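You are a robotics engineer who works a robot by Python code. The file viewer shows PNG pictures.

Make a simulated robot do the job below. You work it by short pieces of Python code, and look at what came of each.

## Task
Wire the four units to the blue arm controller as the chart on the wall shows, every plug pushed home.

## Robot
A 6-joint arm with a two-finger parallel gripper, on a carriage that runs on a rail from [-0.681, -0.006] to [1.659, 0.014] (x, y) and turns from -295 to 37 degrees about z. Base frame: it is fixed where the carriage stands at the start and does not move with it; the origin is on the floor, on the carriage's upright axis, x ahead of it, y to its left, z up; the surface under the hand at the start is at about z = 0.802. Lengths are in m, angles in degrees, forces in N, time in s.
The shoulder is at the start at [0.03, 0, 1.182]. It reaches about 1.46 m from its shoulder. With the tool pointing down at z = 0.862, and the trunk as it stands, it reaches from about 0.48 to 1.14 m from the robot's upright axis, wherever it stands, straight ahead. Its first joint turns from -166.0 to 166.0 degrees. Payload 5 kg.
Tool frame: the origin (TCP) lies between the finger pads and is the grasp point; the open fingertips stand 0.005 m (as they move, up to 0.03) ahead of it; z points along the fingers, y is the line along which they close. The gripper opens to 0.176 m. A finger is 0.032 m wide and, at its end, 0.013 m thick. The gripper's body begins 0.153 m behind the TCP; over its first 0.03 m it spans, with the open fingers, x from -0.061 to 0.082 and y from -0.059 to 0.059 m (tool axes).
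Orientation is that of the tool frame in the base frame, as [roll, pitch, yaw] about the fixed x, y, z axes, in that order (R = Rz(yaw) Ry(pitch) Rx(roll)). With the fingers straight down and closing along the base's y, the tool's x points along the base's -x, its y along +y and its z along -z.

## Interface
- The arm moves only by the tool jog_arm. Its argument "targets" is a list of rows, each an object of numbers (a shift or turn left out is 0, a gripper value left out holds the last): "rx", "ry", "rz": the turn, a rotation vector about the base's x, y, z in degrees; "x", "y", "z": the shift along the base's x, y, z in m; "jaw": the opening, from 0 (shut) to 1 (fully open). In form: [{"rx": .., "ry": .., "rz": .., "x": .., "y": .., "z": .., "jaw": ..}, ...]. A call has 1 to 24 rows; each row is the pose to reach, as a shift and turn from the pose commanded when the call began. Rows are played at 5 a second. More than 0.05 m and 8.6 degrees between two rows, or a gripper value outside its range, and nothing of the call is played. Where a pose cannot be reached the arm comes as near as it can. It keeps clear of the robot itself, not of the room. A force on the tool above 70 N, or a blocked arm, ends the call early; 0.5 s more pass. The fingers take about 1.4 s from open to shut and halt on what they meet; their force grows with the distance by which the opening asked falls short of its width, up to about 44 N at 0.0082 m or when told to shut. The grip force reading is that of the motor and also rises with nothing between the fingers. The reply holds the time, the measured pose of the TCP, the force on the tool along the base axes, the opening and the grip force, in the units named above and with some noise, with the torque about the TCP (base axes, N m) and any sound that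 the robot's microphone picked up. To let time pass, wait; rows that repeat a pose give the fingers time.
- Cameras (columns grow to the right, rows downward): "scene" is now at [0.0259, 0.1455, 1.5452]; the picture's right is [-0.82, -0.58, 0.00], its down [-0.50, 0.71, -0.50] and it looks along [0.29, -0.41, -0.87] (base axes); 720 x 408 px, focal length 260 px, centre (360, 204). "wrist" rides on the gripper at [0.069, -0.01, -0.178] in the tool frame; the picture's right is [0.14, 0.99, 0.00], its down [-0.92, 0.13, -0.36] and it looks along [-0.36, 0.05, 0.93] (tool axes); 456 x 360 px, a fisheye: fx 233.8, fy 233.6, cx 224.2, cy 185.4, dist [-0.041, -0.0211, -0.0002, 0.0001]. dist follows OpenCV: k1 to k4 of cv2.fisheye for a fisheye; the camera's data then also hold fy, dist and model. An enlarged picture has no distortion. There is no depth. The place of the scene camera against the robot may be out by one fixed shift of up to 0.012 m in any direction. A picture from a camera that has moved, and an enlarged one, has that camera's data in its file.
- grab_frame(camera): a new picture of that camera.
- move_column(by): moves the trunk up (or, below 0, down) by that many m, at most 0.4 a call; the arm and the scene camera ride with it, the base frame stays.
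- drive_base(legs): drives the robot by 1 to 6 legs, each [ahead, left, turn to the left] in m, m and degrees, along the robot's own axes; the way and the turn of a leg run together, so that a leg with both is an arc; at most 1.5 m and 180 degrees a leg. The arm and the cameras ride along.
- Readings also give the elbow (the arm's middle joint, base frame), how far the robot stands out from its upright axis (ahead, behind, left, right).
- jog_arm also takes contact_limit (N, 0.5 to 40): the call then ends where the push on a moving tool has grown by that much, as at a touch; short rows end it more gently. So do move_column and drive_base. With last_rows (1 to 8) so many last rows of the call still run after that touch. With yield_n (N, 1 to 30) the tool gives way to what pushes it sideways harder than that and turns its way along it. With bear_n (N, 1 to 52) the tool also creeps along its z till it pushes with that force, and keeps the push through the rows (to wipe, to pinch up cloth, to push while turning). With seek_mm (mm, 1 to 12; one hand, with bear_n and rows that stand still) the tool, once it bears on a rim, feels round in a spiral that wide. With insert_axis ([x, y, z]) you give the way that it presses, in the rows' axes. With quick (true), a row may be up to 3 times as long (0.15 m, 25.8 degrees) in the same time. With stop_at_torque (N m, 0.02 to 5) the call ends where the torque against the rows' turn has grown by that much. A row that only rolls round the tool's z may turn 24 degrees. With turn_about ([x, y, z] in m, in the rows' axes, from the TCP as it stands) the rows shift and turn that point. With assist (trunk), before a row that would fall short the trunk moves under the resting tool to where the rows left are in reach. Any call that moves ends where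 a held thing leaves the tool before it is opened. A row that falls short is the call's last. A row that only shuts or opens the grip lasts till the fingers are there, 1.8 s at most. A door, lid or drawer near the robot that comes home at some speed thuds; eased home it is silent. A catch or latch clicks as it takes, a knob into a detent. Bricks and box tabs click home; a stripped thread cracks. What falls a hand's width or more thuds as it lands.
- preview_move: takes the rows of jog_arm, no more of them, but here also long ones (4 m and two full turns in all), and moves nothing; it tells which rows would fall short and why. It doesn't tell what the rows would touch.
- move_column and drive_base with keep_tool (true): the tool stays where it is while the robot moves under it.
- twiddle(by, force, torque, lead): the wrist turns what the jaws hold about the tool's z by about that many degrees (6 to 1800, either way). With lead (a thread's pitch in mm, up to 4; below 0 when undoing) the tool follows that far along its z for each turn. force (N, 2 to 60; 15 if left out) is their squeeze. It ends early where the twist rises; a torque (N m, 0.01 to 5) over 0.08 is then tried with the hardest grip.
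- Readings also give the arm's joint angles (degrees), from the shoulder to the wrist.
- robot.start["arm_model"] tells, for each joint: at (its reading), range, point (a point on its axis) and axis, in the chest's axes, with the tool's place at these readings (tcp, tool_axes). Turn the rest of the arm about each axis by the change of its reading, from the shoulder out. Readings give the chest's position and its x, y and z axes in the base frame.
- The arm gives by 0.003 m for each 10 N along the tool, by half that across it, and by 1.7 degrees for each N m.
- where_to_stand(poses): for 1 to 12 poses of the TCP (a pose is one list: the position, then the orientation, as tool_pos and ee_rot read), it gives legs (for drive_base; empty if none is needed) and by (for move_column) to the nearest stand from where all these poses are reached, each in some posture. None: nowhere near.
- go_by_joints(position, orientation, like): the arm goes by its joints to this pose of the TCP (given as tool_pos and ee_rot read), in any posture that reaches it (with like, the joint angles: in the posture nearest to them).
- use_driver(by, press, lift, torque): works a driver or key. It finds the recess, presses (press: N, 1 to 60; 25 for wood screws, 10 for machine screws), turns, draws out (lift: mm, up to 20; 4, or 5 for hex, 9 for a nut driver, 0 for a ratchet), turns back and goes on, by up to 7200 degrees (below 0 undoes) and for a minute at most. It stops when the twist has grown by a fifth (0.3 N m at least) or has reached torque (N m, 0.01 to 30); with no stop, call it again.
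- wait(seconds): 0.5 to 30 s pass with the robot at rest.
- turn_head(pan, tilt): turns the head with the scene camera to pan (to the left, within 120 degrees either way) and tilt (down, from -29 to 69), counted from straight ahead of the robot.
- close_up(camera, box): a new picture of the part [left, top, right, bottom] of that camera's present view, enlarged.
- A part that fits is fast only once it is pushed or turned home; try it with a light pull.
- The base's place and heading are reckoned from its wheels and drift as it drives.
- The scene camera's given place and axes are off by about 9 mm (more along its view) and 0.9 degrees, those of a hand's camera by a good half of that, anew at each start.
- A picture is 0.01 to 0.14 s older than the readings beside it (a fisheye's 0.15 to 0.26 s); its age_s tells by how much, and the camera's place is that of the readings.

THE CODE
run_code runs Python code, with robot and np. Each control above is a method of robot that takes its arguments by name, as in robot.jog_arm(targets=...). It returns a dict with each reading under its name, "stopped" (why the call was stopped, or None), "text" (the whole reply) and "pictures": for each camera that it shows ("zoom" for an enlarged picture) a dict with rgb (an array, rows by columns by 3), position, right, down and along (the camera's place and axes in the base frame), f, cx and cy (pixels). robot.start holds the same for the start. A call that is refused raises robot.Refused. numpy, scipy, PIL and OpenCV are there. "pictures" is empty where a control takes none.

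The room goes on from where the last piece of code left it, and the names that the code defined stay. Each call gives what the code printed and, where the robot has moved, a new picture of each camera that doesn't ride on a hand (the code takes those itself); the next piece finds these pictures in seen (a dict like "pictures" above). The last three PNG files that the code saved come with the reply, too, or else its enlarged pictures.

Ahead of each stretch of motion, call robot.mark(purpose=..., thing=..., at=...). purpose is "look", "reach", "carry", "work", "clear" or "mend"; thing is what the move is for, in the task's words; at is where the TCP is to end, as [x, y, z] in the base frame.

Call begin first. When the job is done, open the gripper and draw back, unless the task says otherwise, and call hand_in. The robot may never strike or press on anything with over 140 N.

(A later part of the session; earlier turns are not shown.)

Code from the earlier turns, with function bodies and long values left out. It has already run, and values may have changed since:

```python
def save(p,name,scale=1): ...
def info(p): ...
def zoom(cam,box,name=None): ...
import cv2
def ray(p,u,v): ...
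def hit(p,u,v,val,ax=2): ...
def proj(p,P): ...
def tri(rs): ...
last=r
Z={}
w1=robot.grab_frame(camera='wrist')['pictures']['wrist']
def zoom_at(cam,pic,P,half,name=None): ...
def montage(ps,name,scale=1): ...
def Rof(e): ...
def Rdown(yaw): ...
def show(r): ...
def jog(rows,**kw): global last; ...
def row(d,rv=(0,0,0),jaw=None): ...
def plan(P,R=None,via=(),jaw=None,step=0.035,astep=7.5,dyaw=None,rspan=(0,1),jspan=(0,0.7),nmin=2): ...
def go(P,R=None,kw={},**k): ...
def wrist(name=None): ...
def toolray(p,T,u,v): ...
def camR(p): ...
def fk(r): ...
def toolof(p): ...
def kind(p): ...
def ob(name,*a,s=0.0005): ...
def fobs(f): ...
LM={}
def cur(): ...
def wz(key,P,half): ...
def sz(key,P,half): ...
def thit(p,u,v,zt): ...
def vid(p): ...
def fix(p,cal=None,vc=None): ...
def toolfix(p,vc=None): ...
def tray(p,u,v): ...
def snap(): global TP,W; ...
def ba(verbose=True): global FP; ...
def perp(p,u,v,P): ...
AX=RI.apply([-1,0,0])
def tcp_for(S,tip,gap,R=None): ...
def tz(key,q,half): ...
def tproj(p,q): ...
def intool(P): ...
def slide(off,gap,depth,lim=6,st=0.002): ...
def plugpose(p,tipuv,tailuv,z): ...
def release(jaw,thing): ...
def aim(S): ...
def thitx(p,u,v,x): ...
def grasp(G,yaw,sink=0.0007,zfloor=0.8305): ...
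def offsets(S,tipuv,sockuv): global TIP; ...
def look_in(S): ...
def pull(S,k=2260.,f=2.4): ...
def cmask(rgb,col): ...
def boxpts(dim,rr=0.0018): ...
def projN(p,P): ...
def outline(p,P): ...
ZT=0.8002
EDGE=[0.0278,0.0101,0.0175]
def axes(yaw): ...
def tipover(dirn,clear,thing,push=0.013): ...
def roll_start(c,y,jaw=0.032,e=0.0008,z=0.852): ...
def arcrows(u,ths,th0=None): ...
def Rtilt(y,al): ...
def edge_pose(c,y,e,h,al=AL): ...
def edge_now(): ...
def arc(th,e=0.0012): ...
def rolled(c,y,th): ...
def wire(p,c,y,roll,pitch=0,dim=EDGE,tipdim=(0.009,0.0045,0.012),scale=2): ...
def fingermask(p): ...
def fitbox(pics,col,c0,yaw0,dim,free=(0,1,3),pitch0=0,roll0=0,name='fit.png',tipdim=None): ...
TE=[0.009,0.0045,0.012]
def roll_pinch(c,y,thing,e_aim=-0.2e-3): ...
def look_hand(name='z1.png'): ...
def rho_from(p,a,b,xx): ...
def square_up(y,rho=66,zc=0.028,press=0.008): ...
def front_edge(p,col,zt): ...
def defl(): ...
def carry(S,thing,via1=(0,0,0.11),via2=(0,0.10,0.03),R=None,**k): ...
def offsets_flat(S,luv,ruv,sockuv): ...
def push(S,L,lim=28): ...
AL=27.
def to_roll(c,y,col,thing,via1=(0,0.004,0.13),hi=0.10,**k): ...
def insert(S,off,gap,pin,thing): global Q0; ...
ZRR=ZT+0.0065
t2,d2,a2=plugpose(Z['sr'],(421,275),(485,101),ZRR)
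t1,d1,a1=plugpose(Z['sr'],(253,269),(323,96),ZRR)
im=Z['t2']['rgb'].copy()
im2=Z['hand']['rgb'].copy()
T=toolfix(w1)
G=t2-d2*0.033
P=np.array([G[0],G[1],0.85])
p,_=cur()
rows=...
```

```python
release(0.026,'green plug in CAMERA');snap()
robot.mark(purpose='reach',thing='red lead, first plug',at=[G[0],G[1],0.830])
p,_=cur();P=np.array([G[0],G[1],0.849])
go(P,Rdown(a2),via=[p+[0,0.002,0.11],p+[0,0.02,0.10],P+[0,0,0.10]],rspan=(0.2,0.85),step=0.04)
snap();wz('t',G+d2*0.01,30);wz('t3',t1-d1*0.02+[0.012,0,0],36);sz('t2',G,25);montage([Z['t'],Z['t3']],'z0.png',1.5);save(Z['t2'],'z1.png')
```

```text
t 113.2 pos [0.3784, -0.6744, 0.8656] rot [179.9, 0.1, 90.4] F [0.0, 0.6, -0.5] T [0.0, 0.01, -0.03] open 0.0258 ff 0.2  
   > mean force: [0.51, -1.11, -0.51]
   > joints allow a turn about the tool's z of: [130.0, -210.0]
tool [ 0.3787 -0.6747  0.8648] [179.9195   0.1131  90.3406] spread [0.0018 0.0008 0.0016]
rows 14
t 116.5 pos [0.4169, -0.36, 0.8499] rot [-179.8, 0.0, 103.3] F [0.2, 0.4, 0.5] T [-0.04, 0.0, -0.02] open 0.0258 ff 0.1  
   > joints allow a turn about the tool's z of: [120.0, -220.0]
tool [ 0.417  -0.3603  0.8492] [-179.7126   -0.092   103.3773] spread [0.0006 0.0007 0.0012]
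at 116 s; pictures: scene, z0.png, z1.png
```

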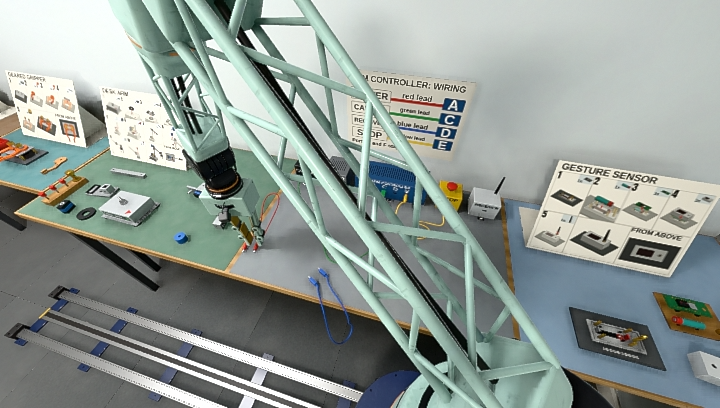

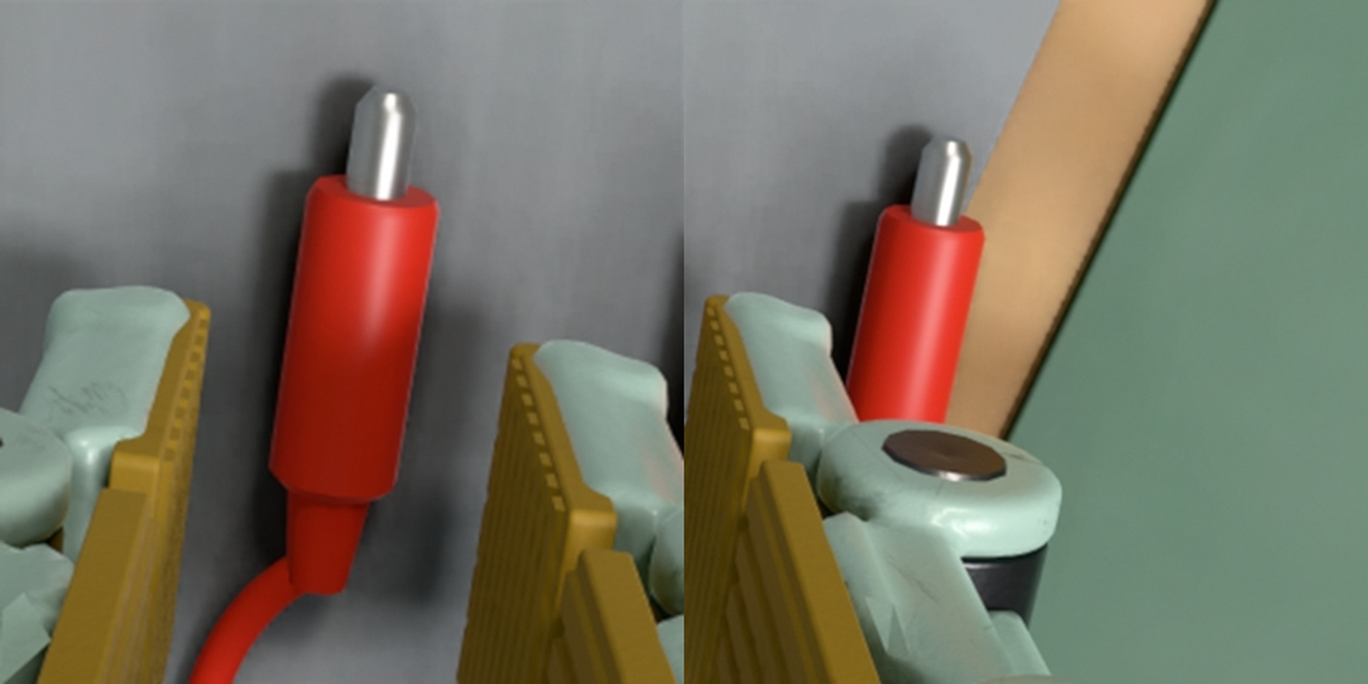

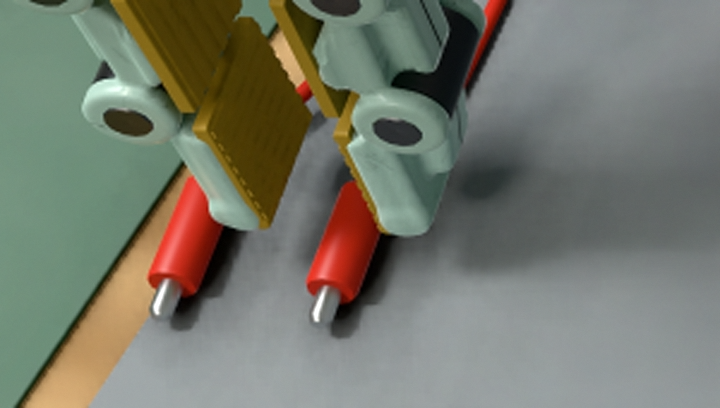

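```python
def redpose(p,f1,f2,b1,b2,tipuv,s=1.5):
    H=lambda uv:hit(fix(p),uv[0]/s,uv[1]/s,ZRR);F=(H(f1)+H(f2))/2;B=(H(b1)+H(b2))/2;T=H(tipuv);d=(T-B)/np.linalg.norm(T-B)
    ang=np.degrees(np.arctan2(d[1],d[0]));print('front',F,'dia',np.linalg.norm(H(f1)-H(f2)),'body',np.linalg.norm(F-B),'pin',np.linalg.norm(T-F),'ang',ang);return F,d,ang
ZRR=ZT+0.006
F,d,ang=redpose(Z['t'],(309,188),(438,206),(270,465),(396,482),(388,92));G=F-d*0.0215
grasp(G,ang)
snap();zt=TP[0][2]-ZRR;tz('t',[0.012,0,0.025],32);save(Z['t'],'z0.png',2);print(zt)
```

```text
front [ 0.4113 -0.3372  0.8062] dia 0.011658960521113308 body 0.026484386736633215 pin 0.00950000476042066 ang 103.15816399140135
t 118.2 pos [0.4156, -0.3584, 0.8316] rot [-179.9, -0.1, 103.3] F [0.5, -0.4, 0.2] T [0.02, -0.01, -0.02] open 0.0258 ff 0.1 STOP stopped in row 5: the force on the tool changed by as much as was asked; the commanded pose now lies on the row's line, as far along as the tool got
   > joints allow a turn about the tool's z of: [120.0, -220.0]
   > stopped in row 5: the force on the tool changed by as much as was asked; the commanded pose now lies on the row's line, as far along as the tool got
t 119.2 pos [0.4156, -0.3584, 0.8312] rot [-179.9, -0.1, 103.3] F [-1.5, 0.5, 2.3] T [0.05, 0.01, -0.02] open 0.0114 ff 43.6  
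   > joints allow a turn about the tool's z of: [120.0, -220.0]
tool [ 0.416  -0.3584  0.8304] [-179.7553   -0.2173  103.3197] spread [0.0012 0.0011 0.0015]
0.02417450443347091
at 119 s; pictures: scene, z0.png
```

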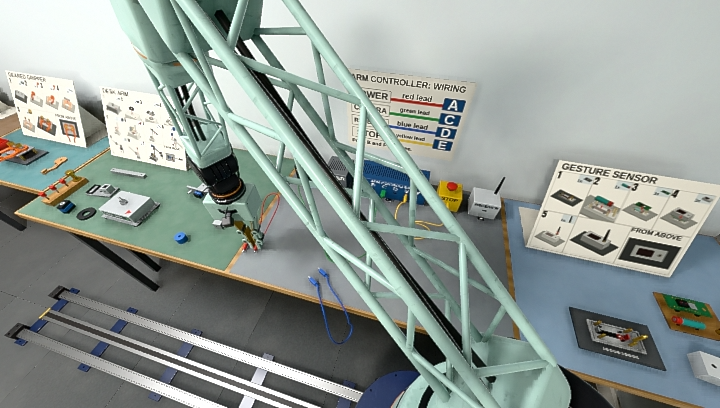

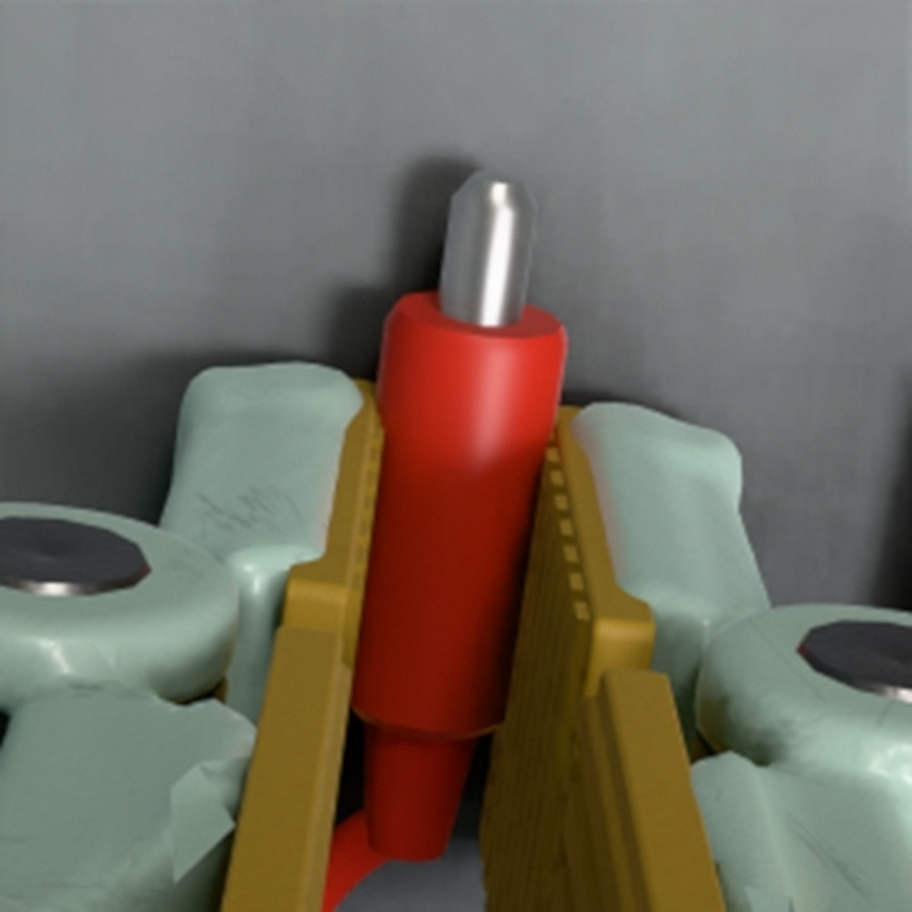

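```python
TIP=thit(Z['t'],496/2,178/2,zt);print(TIP,thit(Z['t'],386/2,312/2,zt),thit(Z['t'],567/2,334/2,zt))
RB=Rdown(270.5);LM['POWER']=np.array([0.2502,-0.6973,0.8404]);LM['A']=np.array([0.135,-0.6986,0.8403])
def carry_b(S,thing,via1,via2):
    P=tcp_for(LM[S],TIP,0.012,RB);robot.mark(purpose='carry',thing=thing,at=P.tolist());p,R=cur()
    dy=(270.5-R.as_euler('xyz',degrees=True)[2])%360
    go(P+[0,0,defl()[2]],RB,via=[p+via1,P+via2],dyaw=dy,rspan=(0.01,0.98),astep=8.45,step=0.04)
    snap();tz('aim',TIP+[0.02,0,-0.02],85);sz('t2',LM[S]+[0,0.02,0],25);save(Z['aim'],'z0.png',2);save(Z['t2'],'z1.png')
    print('pred tip',tproj(Z['aim'],TIP)*2,proj(fix(Z['t2']),TP[0]+TP[1].apply(TIP)),'socket',proj(fix(Z['t2']),LM[S]))
carry_b('POWER','red lead, first plug to POWER',(0,0,0.12),(0,0.17,0.03))
```

```text
[ 0.0317 -0.0004  0.0242] [ 0.022  -0.0063  0.0242] [0.0221 0.0056 0.0242]
rows 24
t 124.5 pos [0.2497, -0.652, 0.8655] rot [179.8, 0.0, -89.5] F [0.0, -0.5, 0.2] T [0.01, 0.03, -0.03] open 0.012 ff 43.7  
   > joints allow a turn about the tool's z of: [310.0, -30.0]
tool [ 0.2503 -0.6529  0.8654] [179.7453  -0.096  -89.5686] spread [0.0014 0.0017 0.0006]
pred tip [421.8393 610.9362] [368.1874 180.5801] socket [385.9408 153.1825]
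at 124 s; pictures: scene, z0.png, z1.png
```

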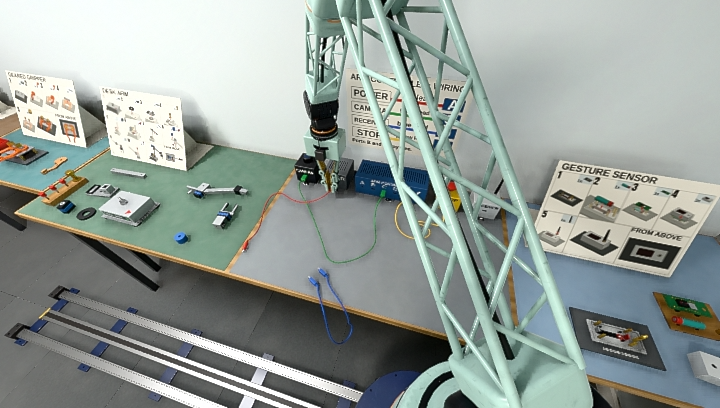

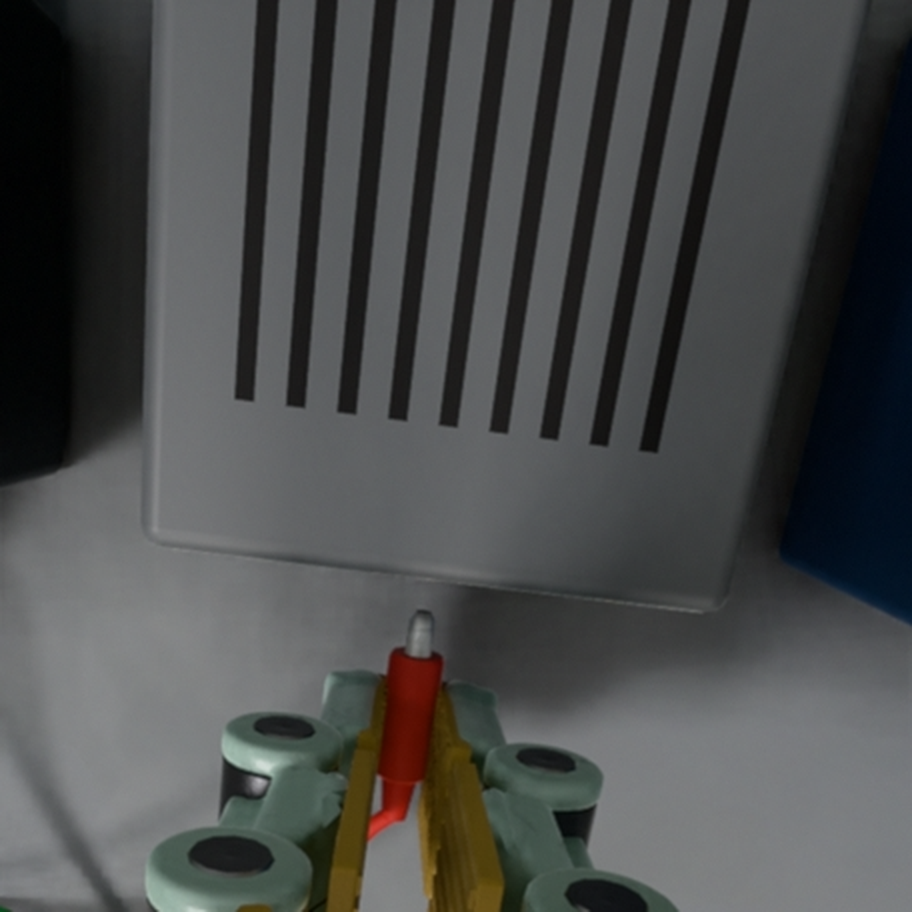

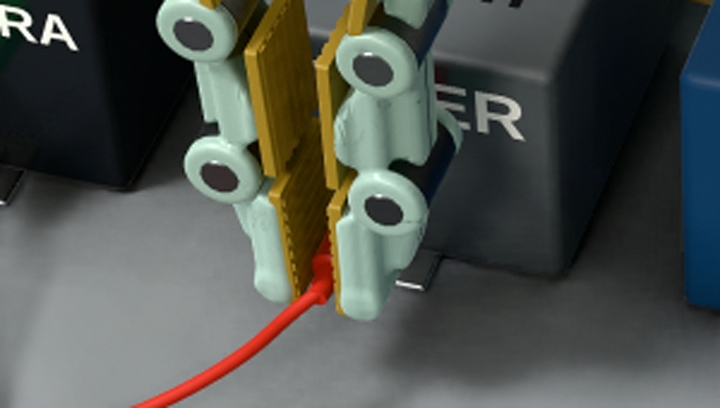

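```python
A_=fix(Z['aim']);L_=fix(Z['left'])
print(tri([ray(A_,244/2,400/2),ray(L_,373,171)]),tri([ray(A_,648/2,451/2),ray(L_,517,192)]))
for ztop in (0.88,0.885):
    zt_=TP[0][2]-ztop
    print(ztop,'vent',thit(Z['aim'],448/2,426/2,zt_),thit(Z['aim'],244/2,400/2,zt_),thit(Z['aim'],648/2,451/2,zt_),'edges',thit(Z['aim'],143/2,480/2,zt_+0.003),thit(Z['aim'],742/2,550/2,zt_+0.003),'front',thit(Z['aim'],430/2,579/2,zt_+0.003))
print(thit(Z['aim'],422/2,611/2,TIP[2]),TIP,intool(LM['POWER']))
sz('sall',[0.36,-0.5,0.8],90);save(Z['sall'],'z2.png',1.5)
```

```text
(array([ 0.2843, -0.7225,  0.8809]), [0.0008770486490085069, 0.0008770486490086147]) (array([ 0.2197, -0.7244,  0.8818]), [0.0019590550480507694, 0.001959055048050933])
0.88 vent [ 0.0699 -0.0022 -0.0146] [ 0.0696 -0.0344 -0.0146] [ 0.0704  0.0298 -0.0146] edges [ 0.055  -0.0503 -0.0116] [ 0.0568  0.0496 -0.0116] front [ 0.0451 -0.0015 -0.0116]
0.885 vent [ 0.0701 -0.0025 -0.0196] [ 0.0698 -0.0337 -0.0196] [ 0.0706  0.0286 -0.0196] edges [ 0.0557 -0.0491 -0.0166] [ 0.0574  0.0479 -0.0166] front [ 0.046  -0.0017 -0.0166]
[ 0.0316 -0.0004  0.0242] [ 0.0317 -0.0004  0.0242] [0.0444 0.0003 0.025 ]
at 124 s; pictures: z2.png
```

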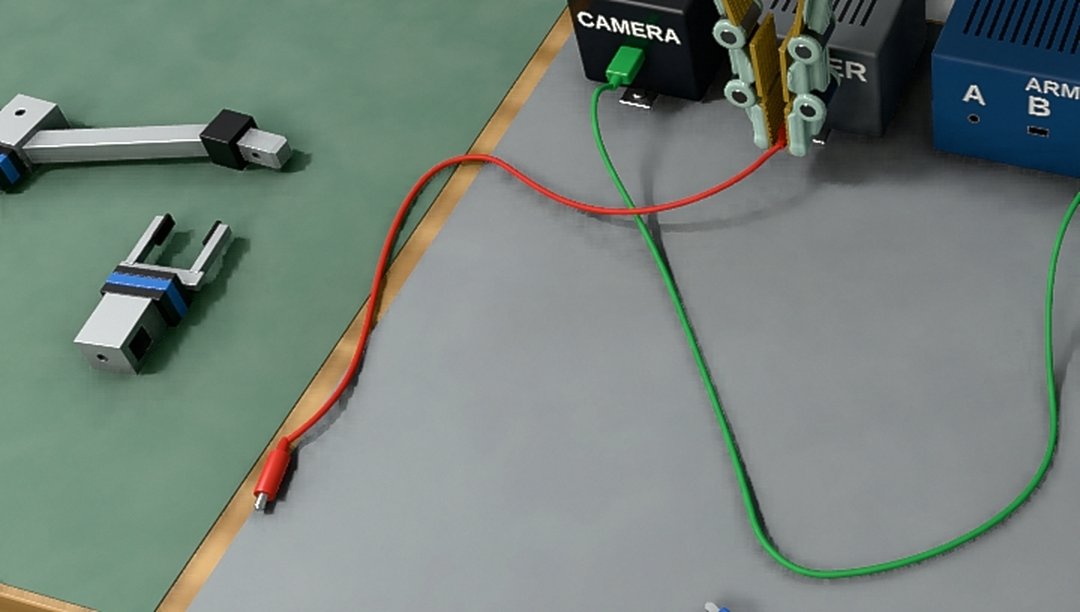

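```python
def look_in(S):
    snap();tz('t',TIP+[0.01 if TIP[0]<0 else -0.012,0,0],30);sz('t2',LM[S]+[0,0.02,0],25);montage([Z['t'],Z['t2']],'z0.png',1.3)
    print('depth',(TP[0]+TP[1].apply(TIP)-Q0)@AX)
insert('POWER',TP[1].apply([0,0.0002,0.0006]),0.0129,0.0097,'red plug into POWER')
```

```text
t 126.6 pos [0.2496, -0.671, 0.8646] rot [179.8, 0.1, -89.5] F [3.8, -1.7, -0.7] T [0.16, -0.06, 0.09] open 0.012 ff 43.2 STOP stopped in row 8: the force on the tool changed by as much as was asked; the commanded pose now lies on the row's line, as far along as the tool got
   > joints allow a turn about the tool's z of: [310.0, -30.0]
   > stopped in row 8: the force on the tool changed by as much as was asked; the commanded pose now lies on the row's line, as far along as the tool got
tool [ 0.2493 -0.6712  0.8645] [179.8183   0.1082 -89.4633] spread [0.0007 0.0005 0.0002]
depth 0.005350531269726395
t 127.9 pos [0.2488, -0.6742, 0.8649] rot [179.7, 0.6, -89.4] F [4.6, 13.4, 0.9] T [0.29, -0.07, 0.1] open 0.0117 ff 43.2  
   > joints allow a turn about the tool's z of: [310.0, -30.0]
   > heard: snap
tool [ 0.2501 -0.6755  0.8646] [179.7436   0.5229 -89.3819] spread [0.0023 0.0023 0.0005]
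depth 0.009483002250871972
at 128 s; pictures: scene, z0.png
```

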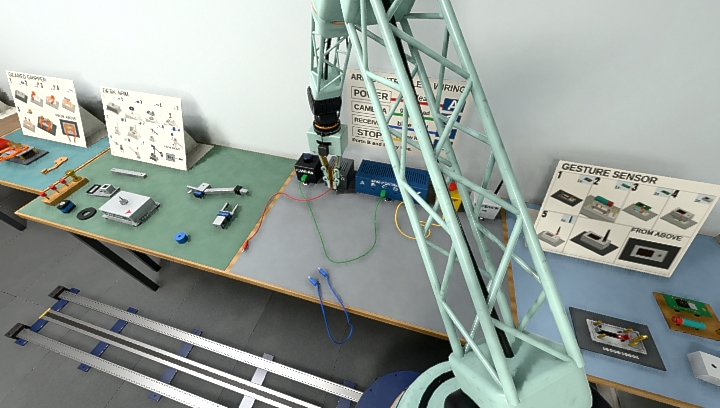

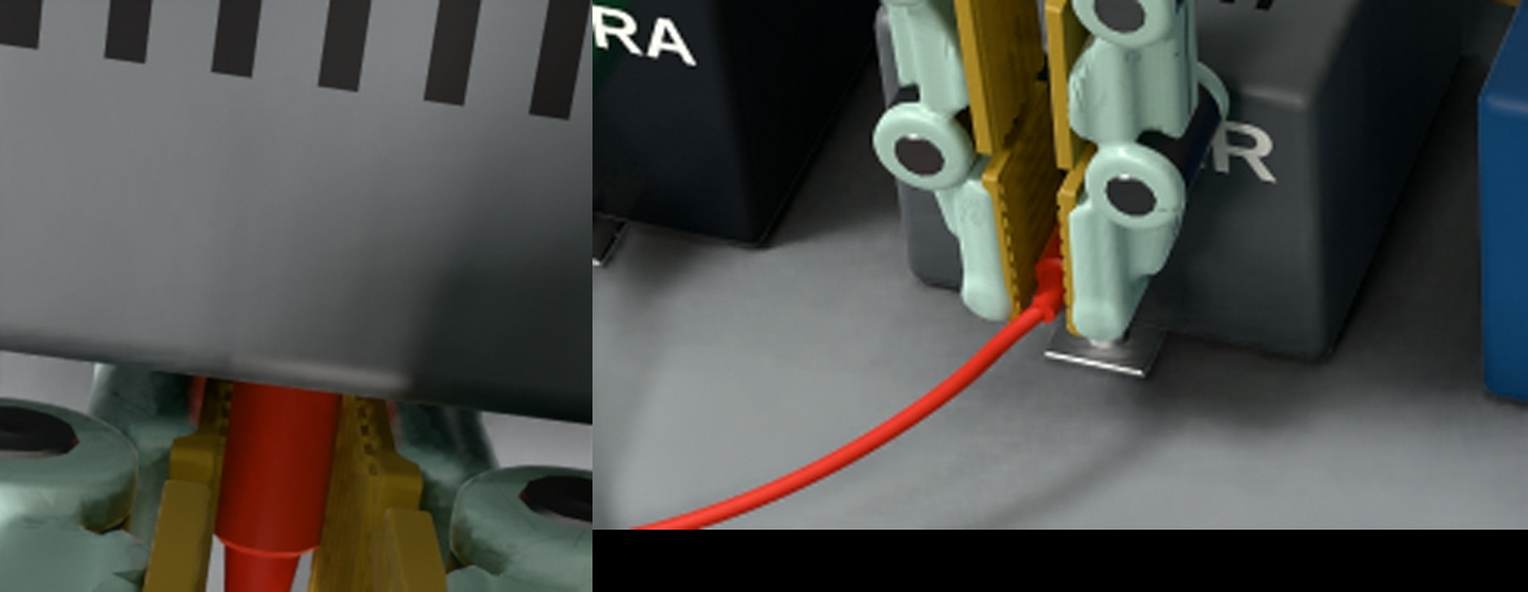

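```python
def pull(S,k=2550.,f=2.8):
    F=np.array(last['contact_force']); L=(F@-AX+f)/k; side=np.array([F[0]/3300 if abs(F[0])>2 else 0,0,0])
    r=jog([row((side-AX*L)*x) for x in (0.55,1,1)]); look_in(S)
pull('POWER')
sz('sr',t1-d1*0.02,22);save(Z['sr'],'z1.png')
```

```text
t 128.6 pos [0.249, -0.6739, 0.8646] rot [179.7, -0.1, -89.7] F [0.0, -2.7, -1.7] T [-0.07, -0.01, -0.01] open 0.0117 ff 43.1  
   > joints allow a turn about the tool's z of: [310.0, -30.0]
tool [ 0.2497 -0.6751  0.8645] [179.7126  -0.1042 -89.7117] spread [0.0012 0.0021 0.0003]
depth 0.009387034194537834
at 129 s; pictures: scene, z0.png, z1.png
```

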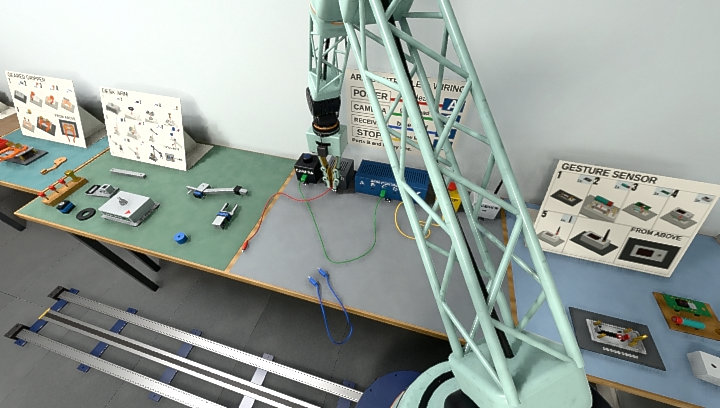

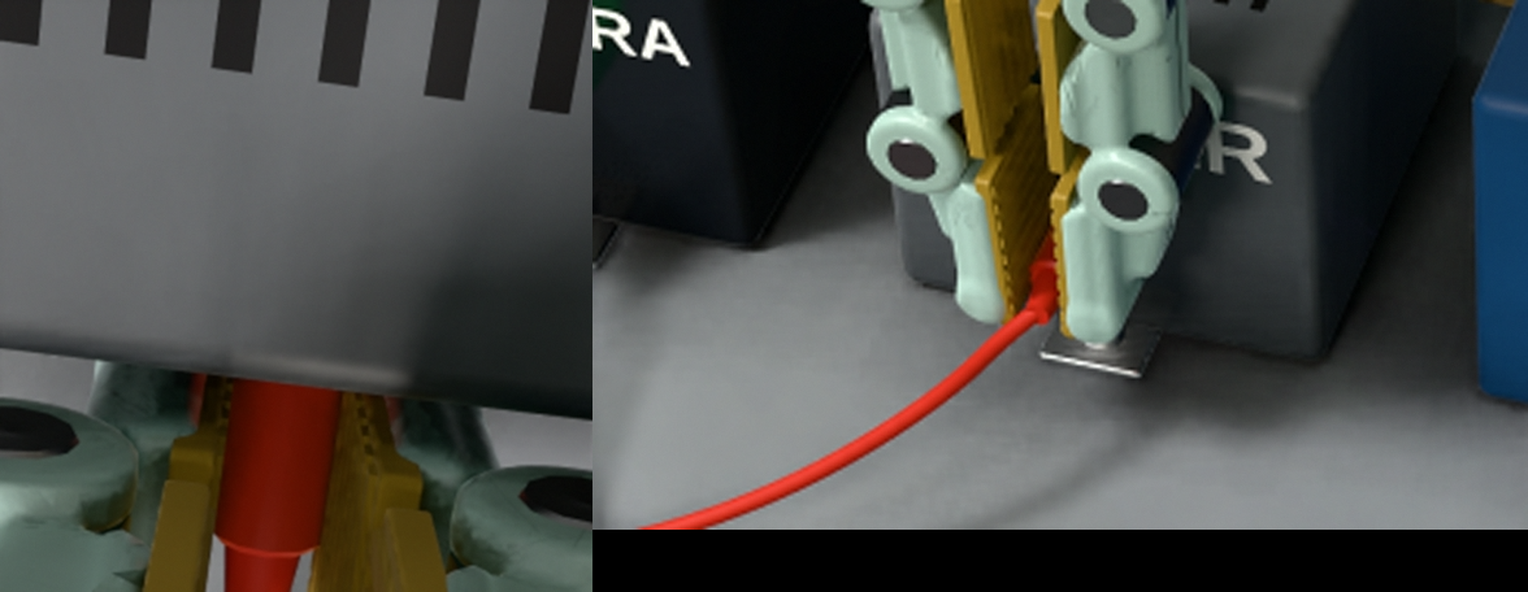

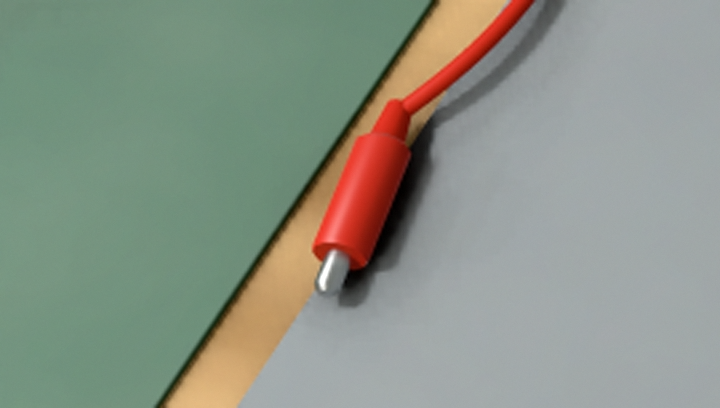

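```python
t1,d1,a1=plugpose(Z['sr'],(324,289),(398,105),ZRR);G=t1-d1*0.0315
def clear_units(pl):
    p,R=cur();out=[]
    for d_,r_,j in pl:
        w=(j or last['opening'])/2
        V=np.array([[a,s*(w+b),z_] for s in(-1,1) for a in(-0.018,0.018) for b,z_ in((0,0.03),(0.013,0.03),(0.022,0.01),(0.031,-0.002),(0.031,-0.014),(0.031,-0.065))])
        Q=p+d_+(r_*R).apply(V);out.append(np.maximum(Q[:,1]-(-0.6998+0.009*Q[:,0]),Q[:,2]-0.881).min())
    return np.round(np.array(out)*1000)
release(0.024,'red plug in POWER');snap()
p,R=cur();P=np.array([G[0],G[1],0.849]);kw=dict(via=[p+[0,0.004,0.09],p+[0.01,0.10,0.10],P+[0,0,0.11]],dyaw=a1-270.3,rspan=(0.07,0.99),astep=8.5,step=0.04)
pl=plan(P,Rdown(a1),**kw);cl=clear_units(pl);print(len(pl),cl);assert cl.min()>=3
robot.mark(purpose='reach',thing='red lead, second plug',at=[G[0],G[1],0.830])
go(P,Rdown(a1),**kw)
snap();wz('t',G+d1*0.01,30);sz('t2',G,25);save(Z['t'],'z0.png',1.5);save(Z['t2'],'z1.png')
```

```text
tip [ 0.4462 -0.3203  0.8062] tail [ 0.4567 -0.3654  0.8062] len 0.0463143080150172 ang 103.12275360192938
t 129.4 pos [0.2513, -0.6731, 0.866] rot [179.6, -0.1, -89.5] F [0.4, 0.0, 0.5] T [-0.01, -0.01, -0.05] open 0.0238 ff 0.1  
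   > mean force: [0.31, -1.09, -0.22]
   > joints allow a turn about the tool's z of: [310.0, -30.0]
tool [ 0.2509 -0.6737  0.8644] [179.6527  -0.1259 -89.5881] spread [0.0007 0.0013 0.0026]
25 [  6.   7.  13.  21.  34.  45.  60.  70.  86. 102. 119. 137. 156. 175. 189. 205. 221. 238. 255. 272. 289. 304. 314. 318. 318.]
rows 25
t 132.5 pos [0.342, -0.4954, 0.9452] rot [-179.7, -0.4, -172.0] F [0.1, -0.8, -0.2] T [0.06, 0.0, 0.01] open 0.0238 ff 0.0  
   > joints allow a turn about the tool's z of: [220.0, -120.0]
t 135.3 pos [0.4539, -0.3503, 0.8492] rot [-179.9, 0.0, 103.1] F [-0.6, 0.3, 0.9] T [-0.01, 0.01, 0.01] open 0.0238 ff 0.2  
   > joints allow a turn about the tool's z of: [120.0, -220.0]
tool [ 0.4534 -0.3509  0.8485] [-179.8628   -0.0252  103.0588] spread [0.0011 0.0013 0.0012]
at 135 s; pictures: scene, z0.png, z1.png
```

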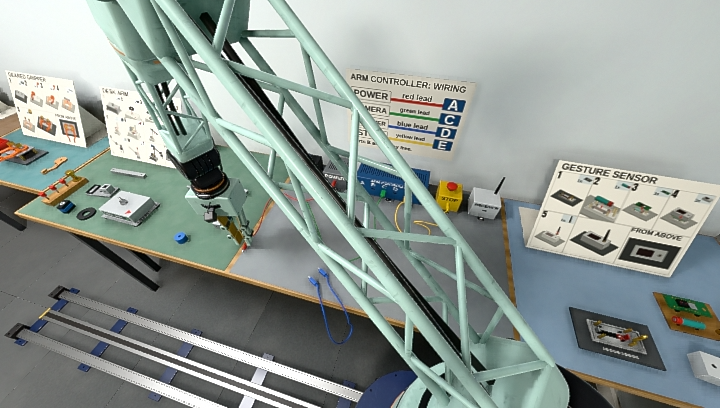

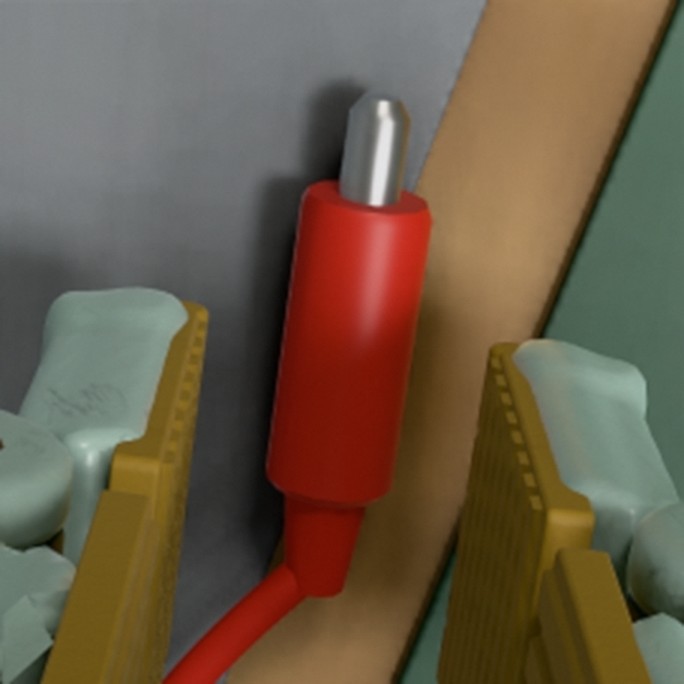

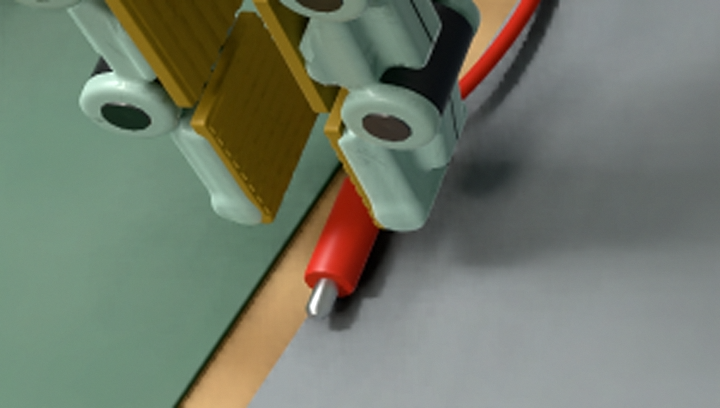

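```python
F,d,ang=redpose(Z['t'],(302,194),(431,213),(267,471),(393,488),(382,99));G=F-d*0.0213
def touch(G,yaw,zfloor=0.8305):
    p,R=cur();dxy=np.array([G[0]-p[0],G[1]-p[1],0]);rv=np.degrees((Rdown(yaw)*R.inv()).as_rotvec());rv[:2]*=0.5;h=p[2]-zfloor
    hs=[(h-0.004)*0.6]+list(np.arange(h-0.004,h+0.0061,0.002))
    r=jog([row(dxy+[0,0,-x],rv) for x in hs],contact_limit=3);snap();return TP[0][2]
z_=touch(G,ang)
if z_<0.8316: jog([row([0,0,-0.0007],jaw=0)]*2);snap()
zt=TP[0][2]-ZRR;tz('t',[0.012,0,0.025],32);save(Z['t'],'z0.png',2);print(zt);sz('t2',G,22);save(Z['t2'],'z1.png')
```

```text
front [ 0.4485 -0.328   0.8062] dia 0.011644040672092513 body 0.026350298619336573 pin 0.009452831250934478 ang 103.31513042070802
t 137.2 pos [0.4536, -0.3482, 0.8313] rot [-179.9, 0.0, 103.2] F [-1.0, 0.3, 0.1] T [0.04, -0.01, 0.04] open 0.0238 ff 0.1 STOP stopped in row 6: the force on the tool changed by as much as was asked; the commanded pose now lies on the row's line, as far along as the tool got
   > joints allow a turn about the tool's z of: [120.0, -220.0]
   > stopped in row 6: the force on the tool changed by as much as was asked; the commanded pose now lies on the row's line, as far along as the tool got
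tool [ 0.4535 -0.3482  0.8308] [-179.896    -0.0032  103.2263] spread [0.0004 0.0001 0.0018]
t 138.2 pos [0.4536, -0.3482, 0.8312] rot [-179.9, 0.0, 103.2] F [-0.8, -0.5, 3.8] T [-0.02, 0.02, 0.02] open 0.0113 ff 43.7  
   > joints allow a turn about the tool's z of: [120.0, -220.0]
tool [ 0.4538 -0.3485  0.831 ] [-179.9128    0.0365  103.2195] spread [0.0008 0.0008 0.0011]
0.024787803290550747
at 138 s; pictures: scene, z0.png, z1.png
```

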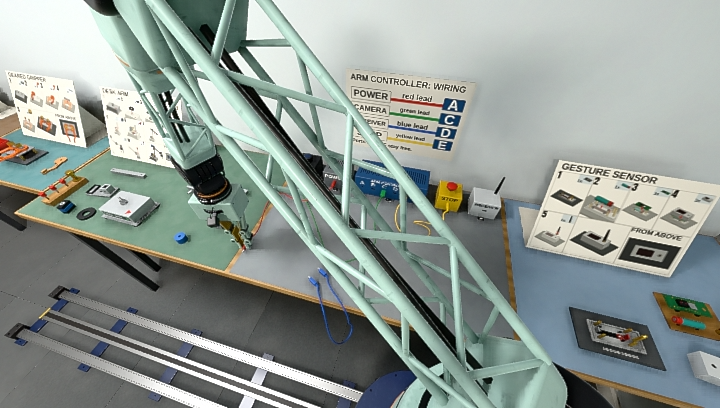

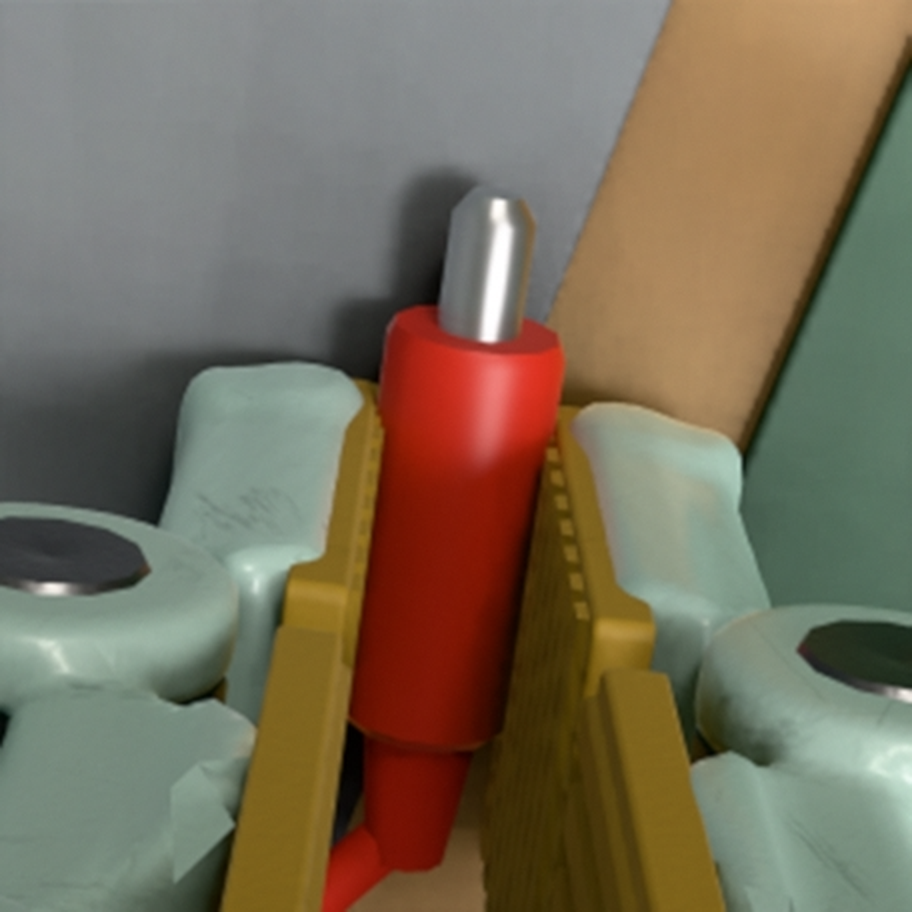

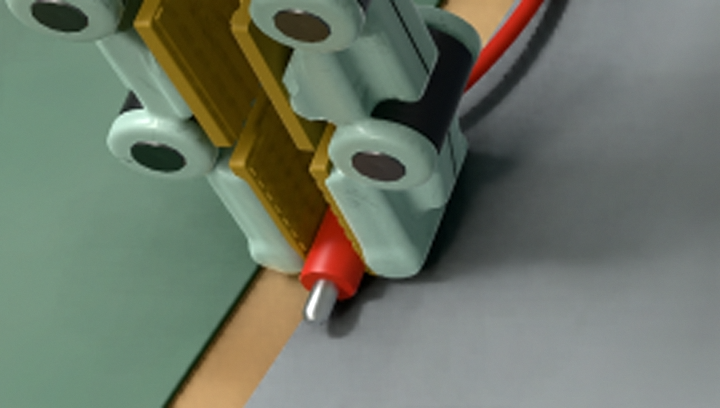

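```python
zt=0.0245;TIP=thit(Z['t'],495/2,194/2,zt);print(TIP)
carry_b('A','red lead, second plug to port A',(0,0,0.11),(0,0.20,0.03))
```

```text
[ 0.0305 -0.0003  0.0245]
rows 24
t 143.5 pos [0.134, -0.6562, 0.8643] rot [179.7, 0.1, -89.4] F [0.1, 0.0, -0.4] T [0.07, 0.04, -0.01] open 0.0113 ff 43.6  
   > joints allow a turn about the tool's z of: [320.0, -20.0]
tool [ 0.1341 -0.656   0.864 ] [179.722    0.0796 -89.4174] spread [0.0003 0.0003 0.0007]
pred tip [421.6522 604.5694] [366.6666 189.4762] socket [377.0146 157.4531]
at 143 s; pictures: scene, z0.png, z1.png
```

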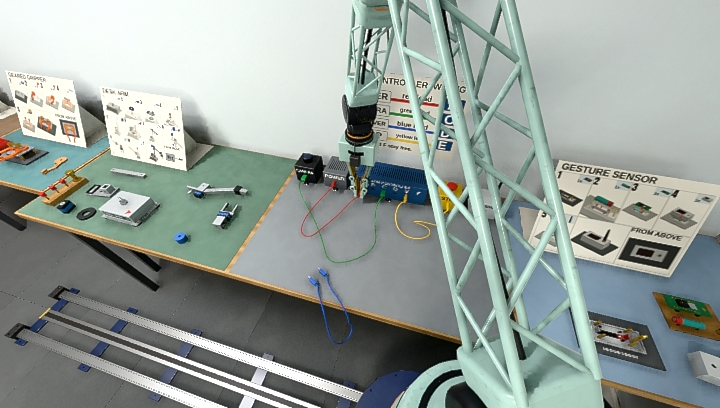

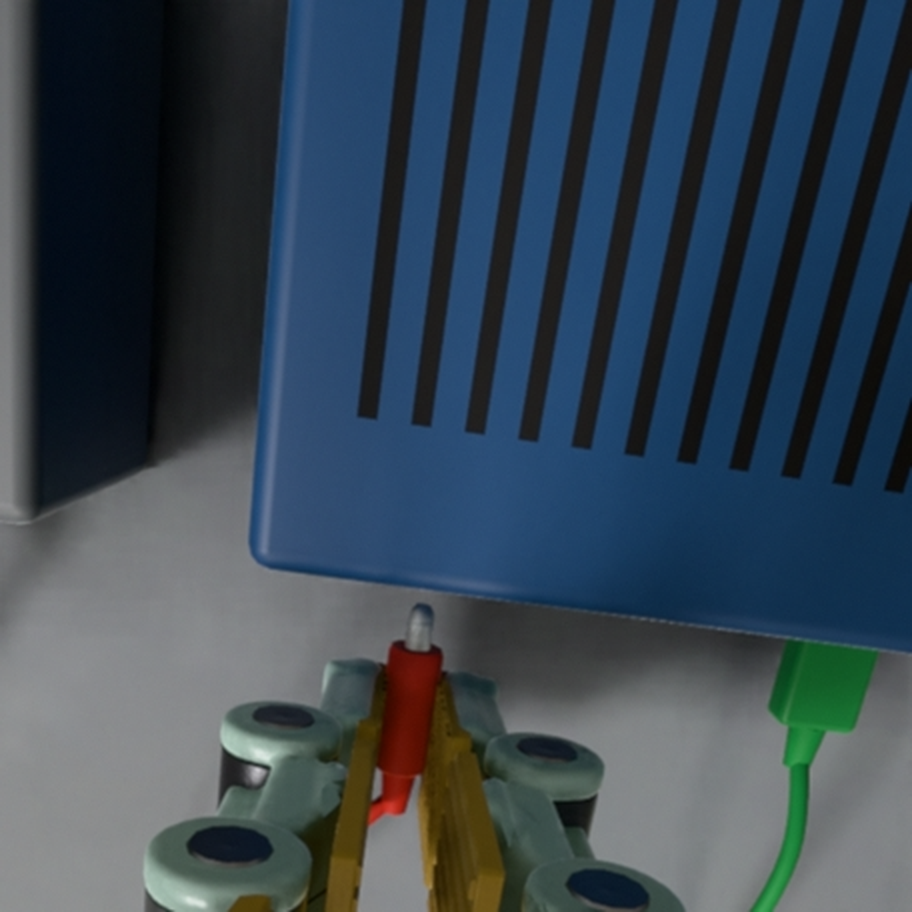

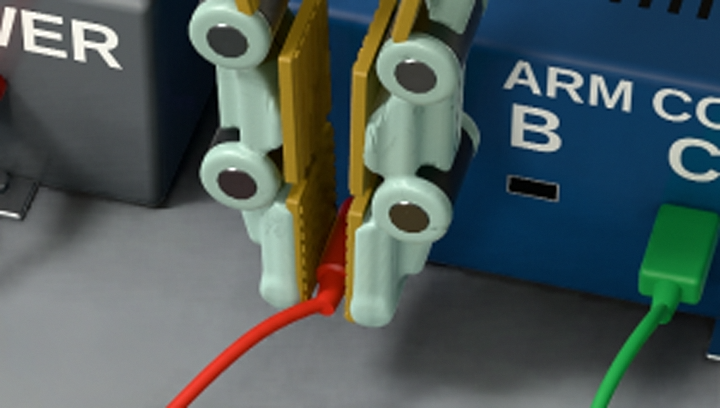

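```python
A_=fix(Z['aim'])
print('end',hit(A_,253/2,510/2,0.877),'C',hit(A_,797/2,762/2,0.8403),'front',hit(A_,430/2,590/2,0.877),'tip',TP[0]+TP[1].apply(TIP),thit(Z['aim'],422/2,605/2,TIP[2]))
D=LM['A']-(TP[0]+TP[1].apply(TIP));gap=D@AX;off=D-gap*AX;print(off,gap)
xa=hit(A_,797/2,762/2,0.8403)[0]+0.0003+0.088;print(xa);assert abs(xa-LM['A'][0])<0.0012
off[0]+=(xa-LM['A'][0])/2
insert('A',off*0.8,gap,0.0097,'red plug into port A')
```

```text
end [ 0.1663 -0.7067  0.877 ] C [ 0.048  -0.6636  0.8403] front [ 0.1356 -0.6977  0.877 ] tip [ 0.1346 -0.6866  0.8394] [ 0.0305 -0.0002  0.0245]
[0.0003 0.     0.0009] 0.012049652889946484
0.13629808741225025
Traceback (most recent call last):
  File "code80", line 5, in <module>
    xa=hit(A_,797/2,762/2,0.8403)[0]+0.0003+0.088;print(xa);assert abs(xa-LM['A'][0])<0.0012
                                                                   ^^^^^^^^^^^^^^^^^^^^^^^^^
AssertionError
at 143 s; pictures: none, as the robot has not moved
```

```python
insert('A',np.array([0.0014,0,0.0007]),0.0116,0.0097,'red plug into port A')
```

```text
t 145.6 pos [0.1354, -0.6713, 0.865] rot [179.5, 0.2, -89.7] F [-1.7, -2.3, -0.4] T [0.16, 0.08, -0.03] open 0.0113 ff 43.6 STOP stopped in row 8: the force on the tool changed by as much as was asked; the commanded pose now lies on the row's line, as far along as the tool got
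   > joints allow a turn about the tool's z of: [320.0, -20.0]
   > stopped in row 8: the force on the tool changed by as much as was asked; the commanded pose now lies on the row's line, as far along as the tool got
tool [ 0.135  -0.6714  0.8645] [179.511    0.3003 -89.725 ] spread [0.0007 0.0007 0.001 ]
depth 0.0036809492049154043
t 147.1 pos [0.1358, -0.6785, 0.8646] rot [179.8, 0.7, -89.4] F [-3.1, 15.3, -0.3] T [0.24, 0.09, -0.11] open 0.0113 ff 44.1  
   > joints allow a turn about the tool's z of: [320.0, -20.0]
   > heard: snap
tool [ 0.1357 -0.6782  0.8644] [179.7616   0.8003 -89.366 ] spread [0.0006 0.0007 0.0005]
depth 0.010254726204844668
at 147 s; pictures: scene, z0.png
```

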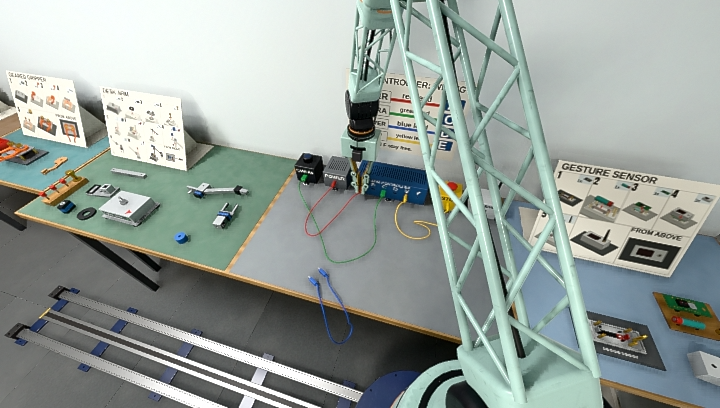

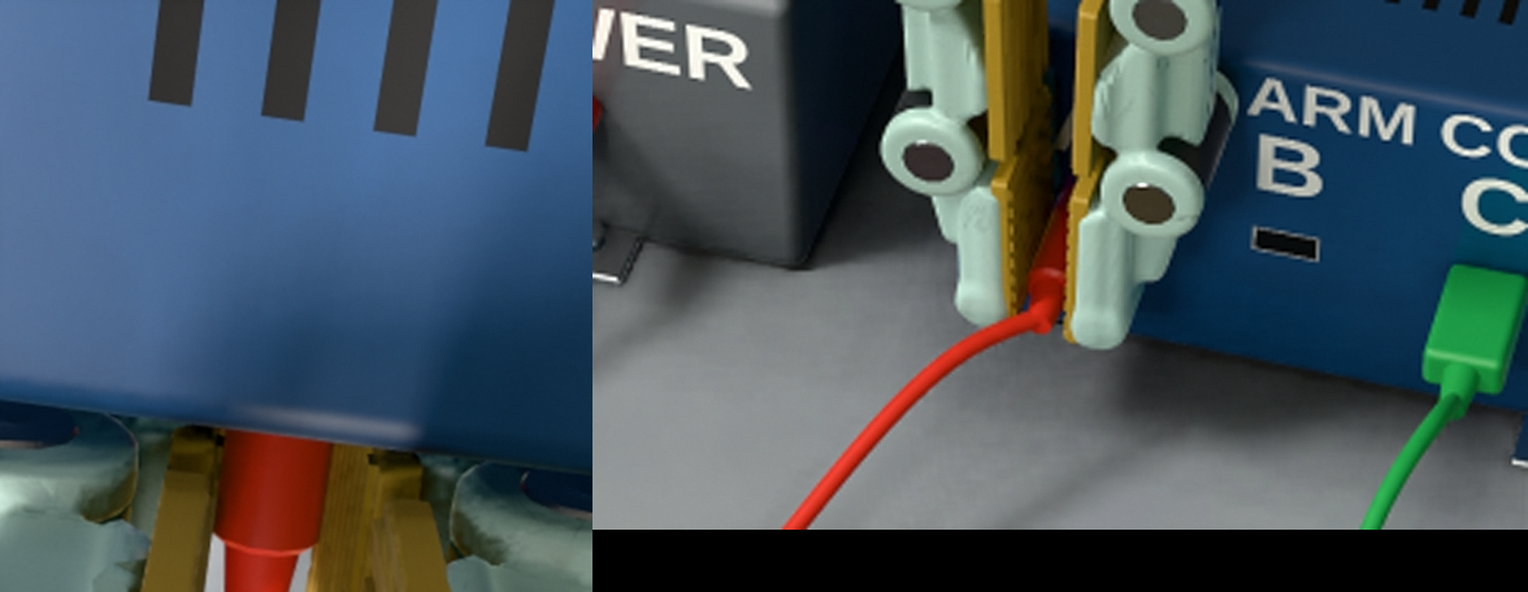

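```python
pull('A',k=2600.)
sz('sb',[0.165,-0.30,0.808],32)
cb1,yb1,x=fitbox([Z['sb']],'b',[0.1586,-0.3211,ZT+0.00875],-26,EDGE,name='z1.png',tipdim=TE)
cb2,yb2,x=fitbox([Z['sb']],'b',[0.176,-0.285,ZT+0.00875],-26,EDGE,name='z1.png',tipdim=TE)
sz('sall',[0.05,-0.3,0.78],110);save(Z['sall'],'z2.png',1.5)
p,R0=cur()
for c_,y_ in((cb1,yb1),(cb2,yb2)):
    P,R=edge_pose(c_,y_,0,0.0225,AL);pl=plan(P,R,via=[p+[0,0,0.1],P+[0,0,0.1]],dyaw=y_+180-270.5,astep=15,step=0.06)
    print(P,robot.preview_move(targets=[row(d_,np.degrees(r_.as_rotvec())) for d_,r_,j in pl])['text'])
```

```text
t 147.9 pos [0.1355, -0.6782, 0.8642] rot [-179.9, -0.1, -89.2] F [2.3, -5.4, -3.3] T [-0.12, -0.03, 0.03] open 0.0113 ff 43.7  
   > joints allow a turn about the tool's z of: [320.0, -20.0]
tool [ 0.1347 -0.6777  0.8644] [-179.8532   -0.0435  -89.2494] spread [0.0013 0.0015 0.0005]
depth 0.010080603988661832
c [ 0.1583 -0.3209  0.809 ] yaw -25.82 dim [27.8 10.1 17.5] pitch,roll [0. 0.] med 0.099 n 90
c [ 0.1759 -0.2851  0.809 ] yaw -25.76 dim [27.8 10.1 17.5] pitch,roll [0. 0.] med 0.105 n 90
[ 0.1611 -0.298   0.8455] every row is in reach
[ 0.1786 -0.2621  0.8455] every row is in reach
at 148 s; pictures: scene, z0.png, z1.png, z2.png
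```

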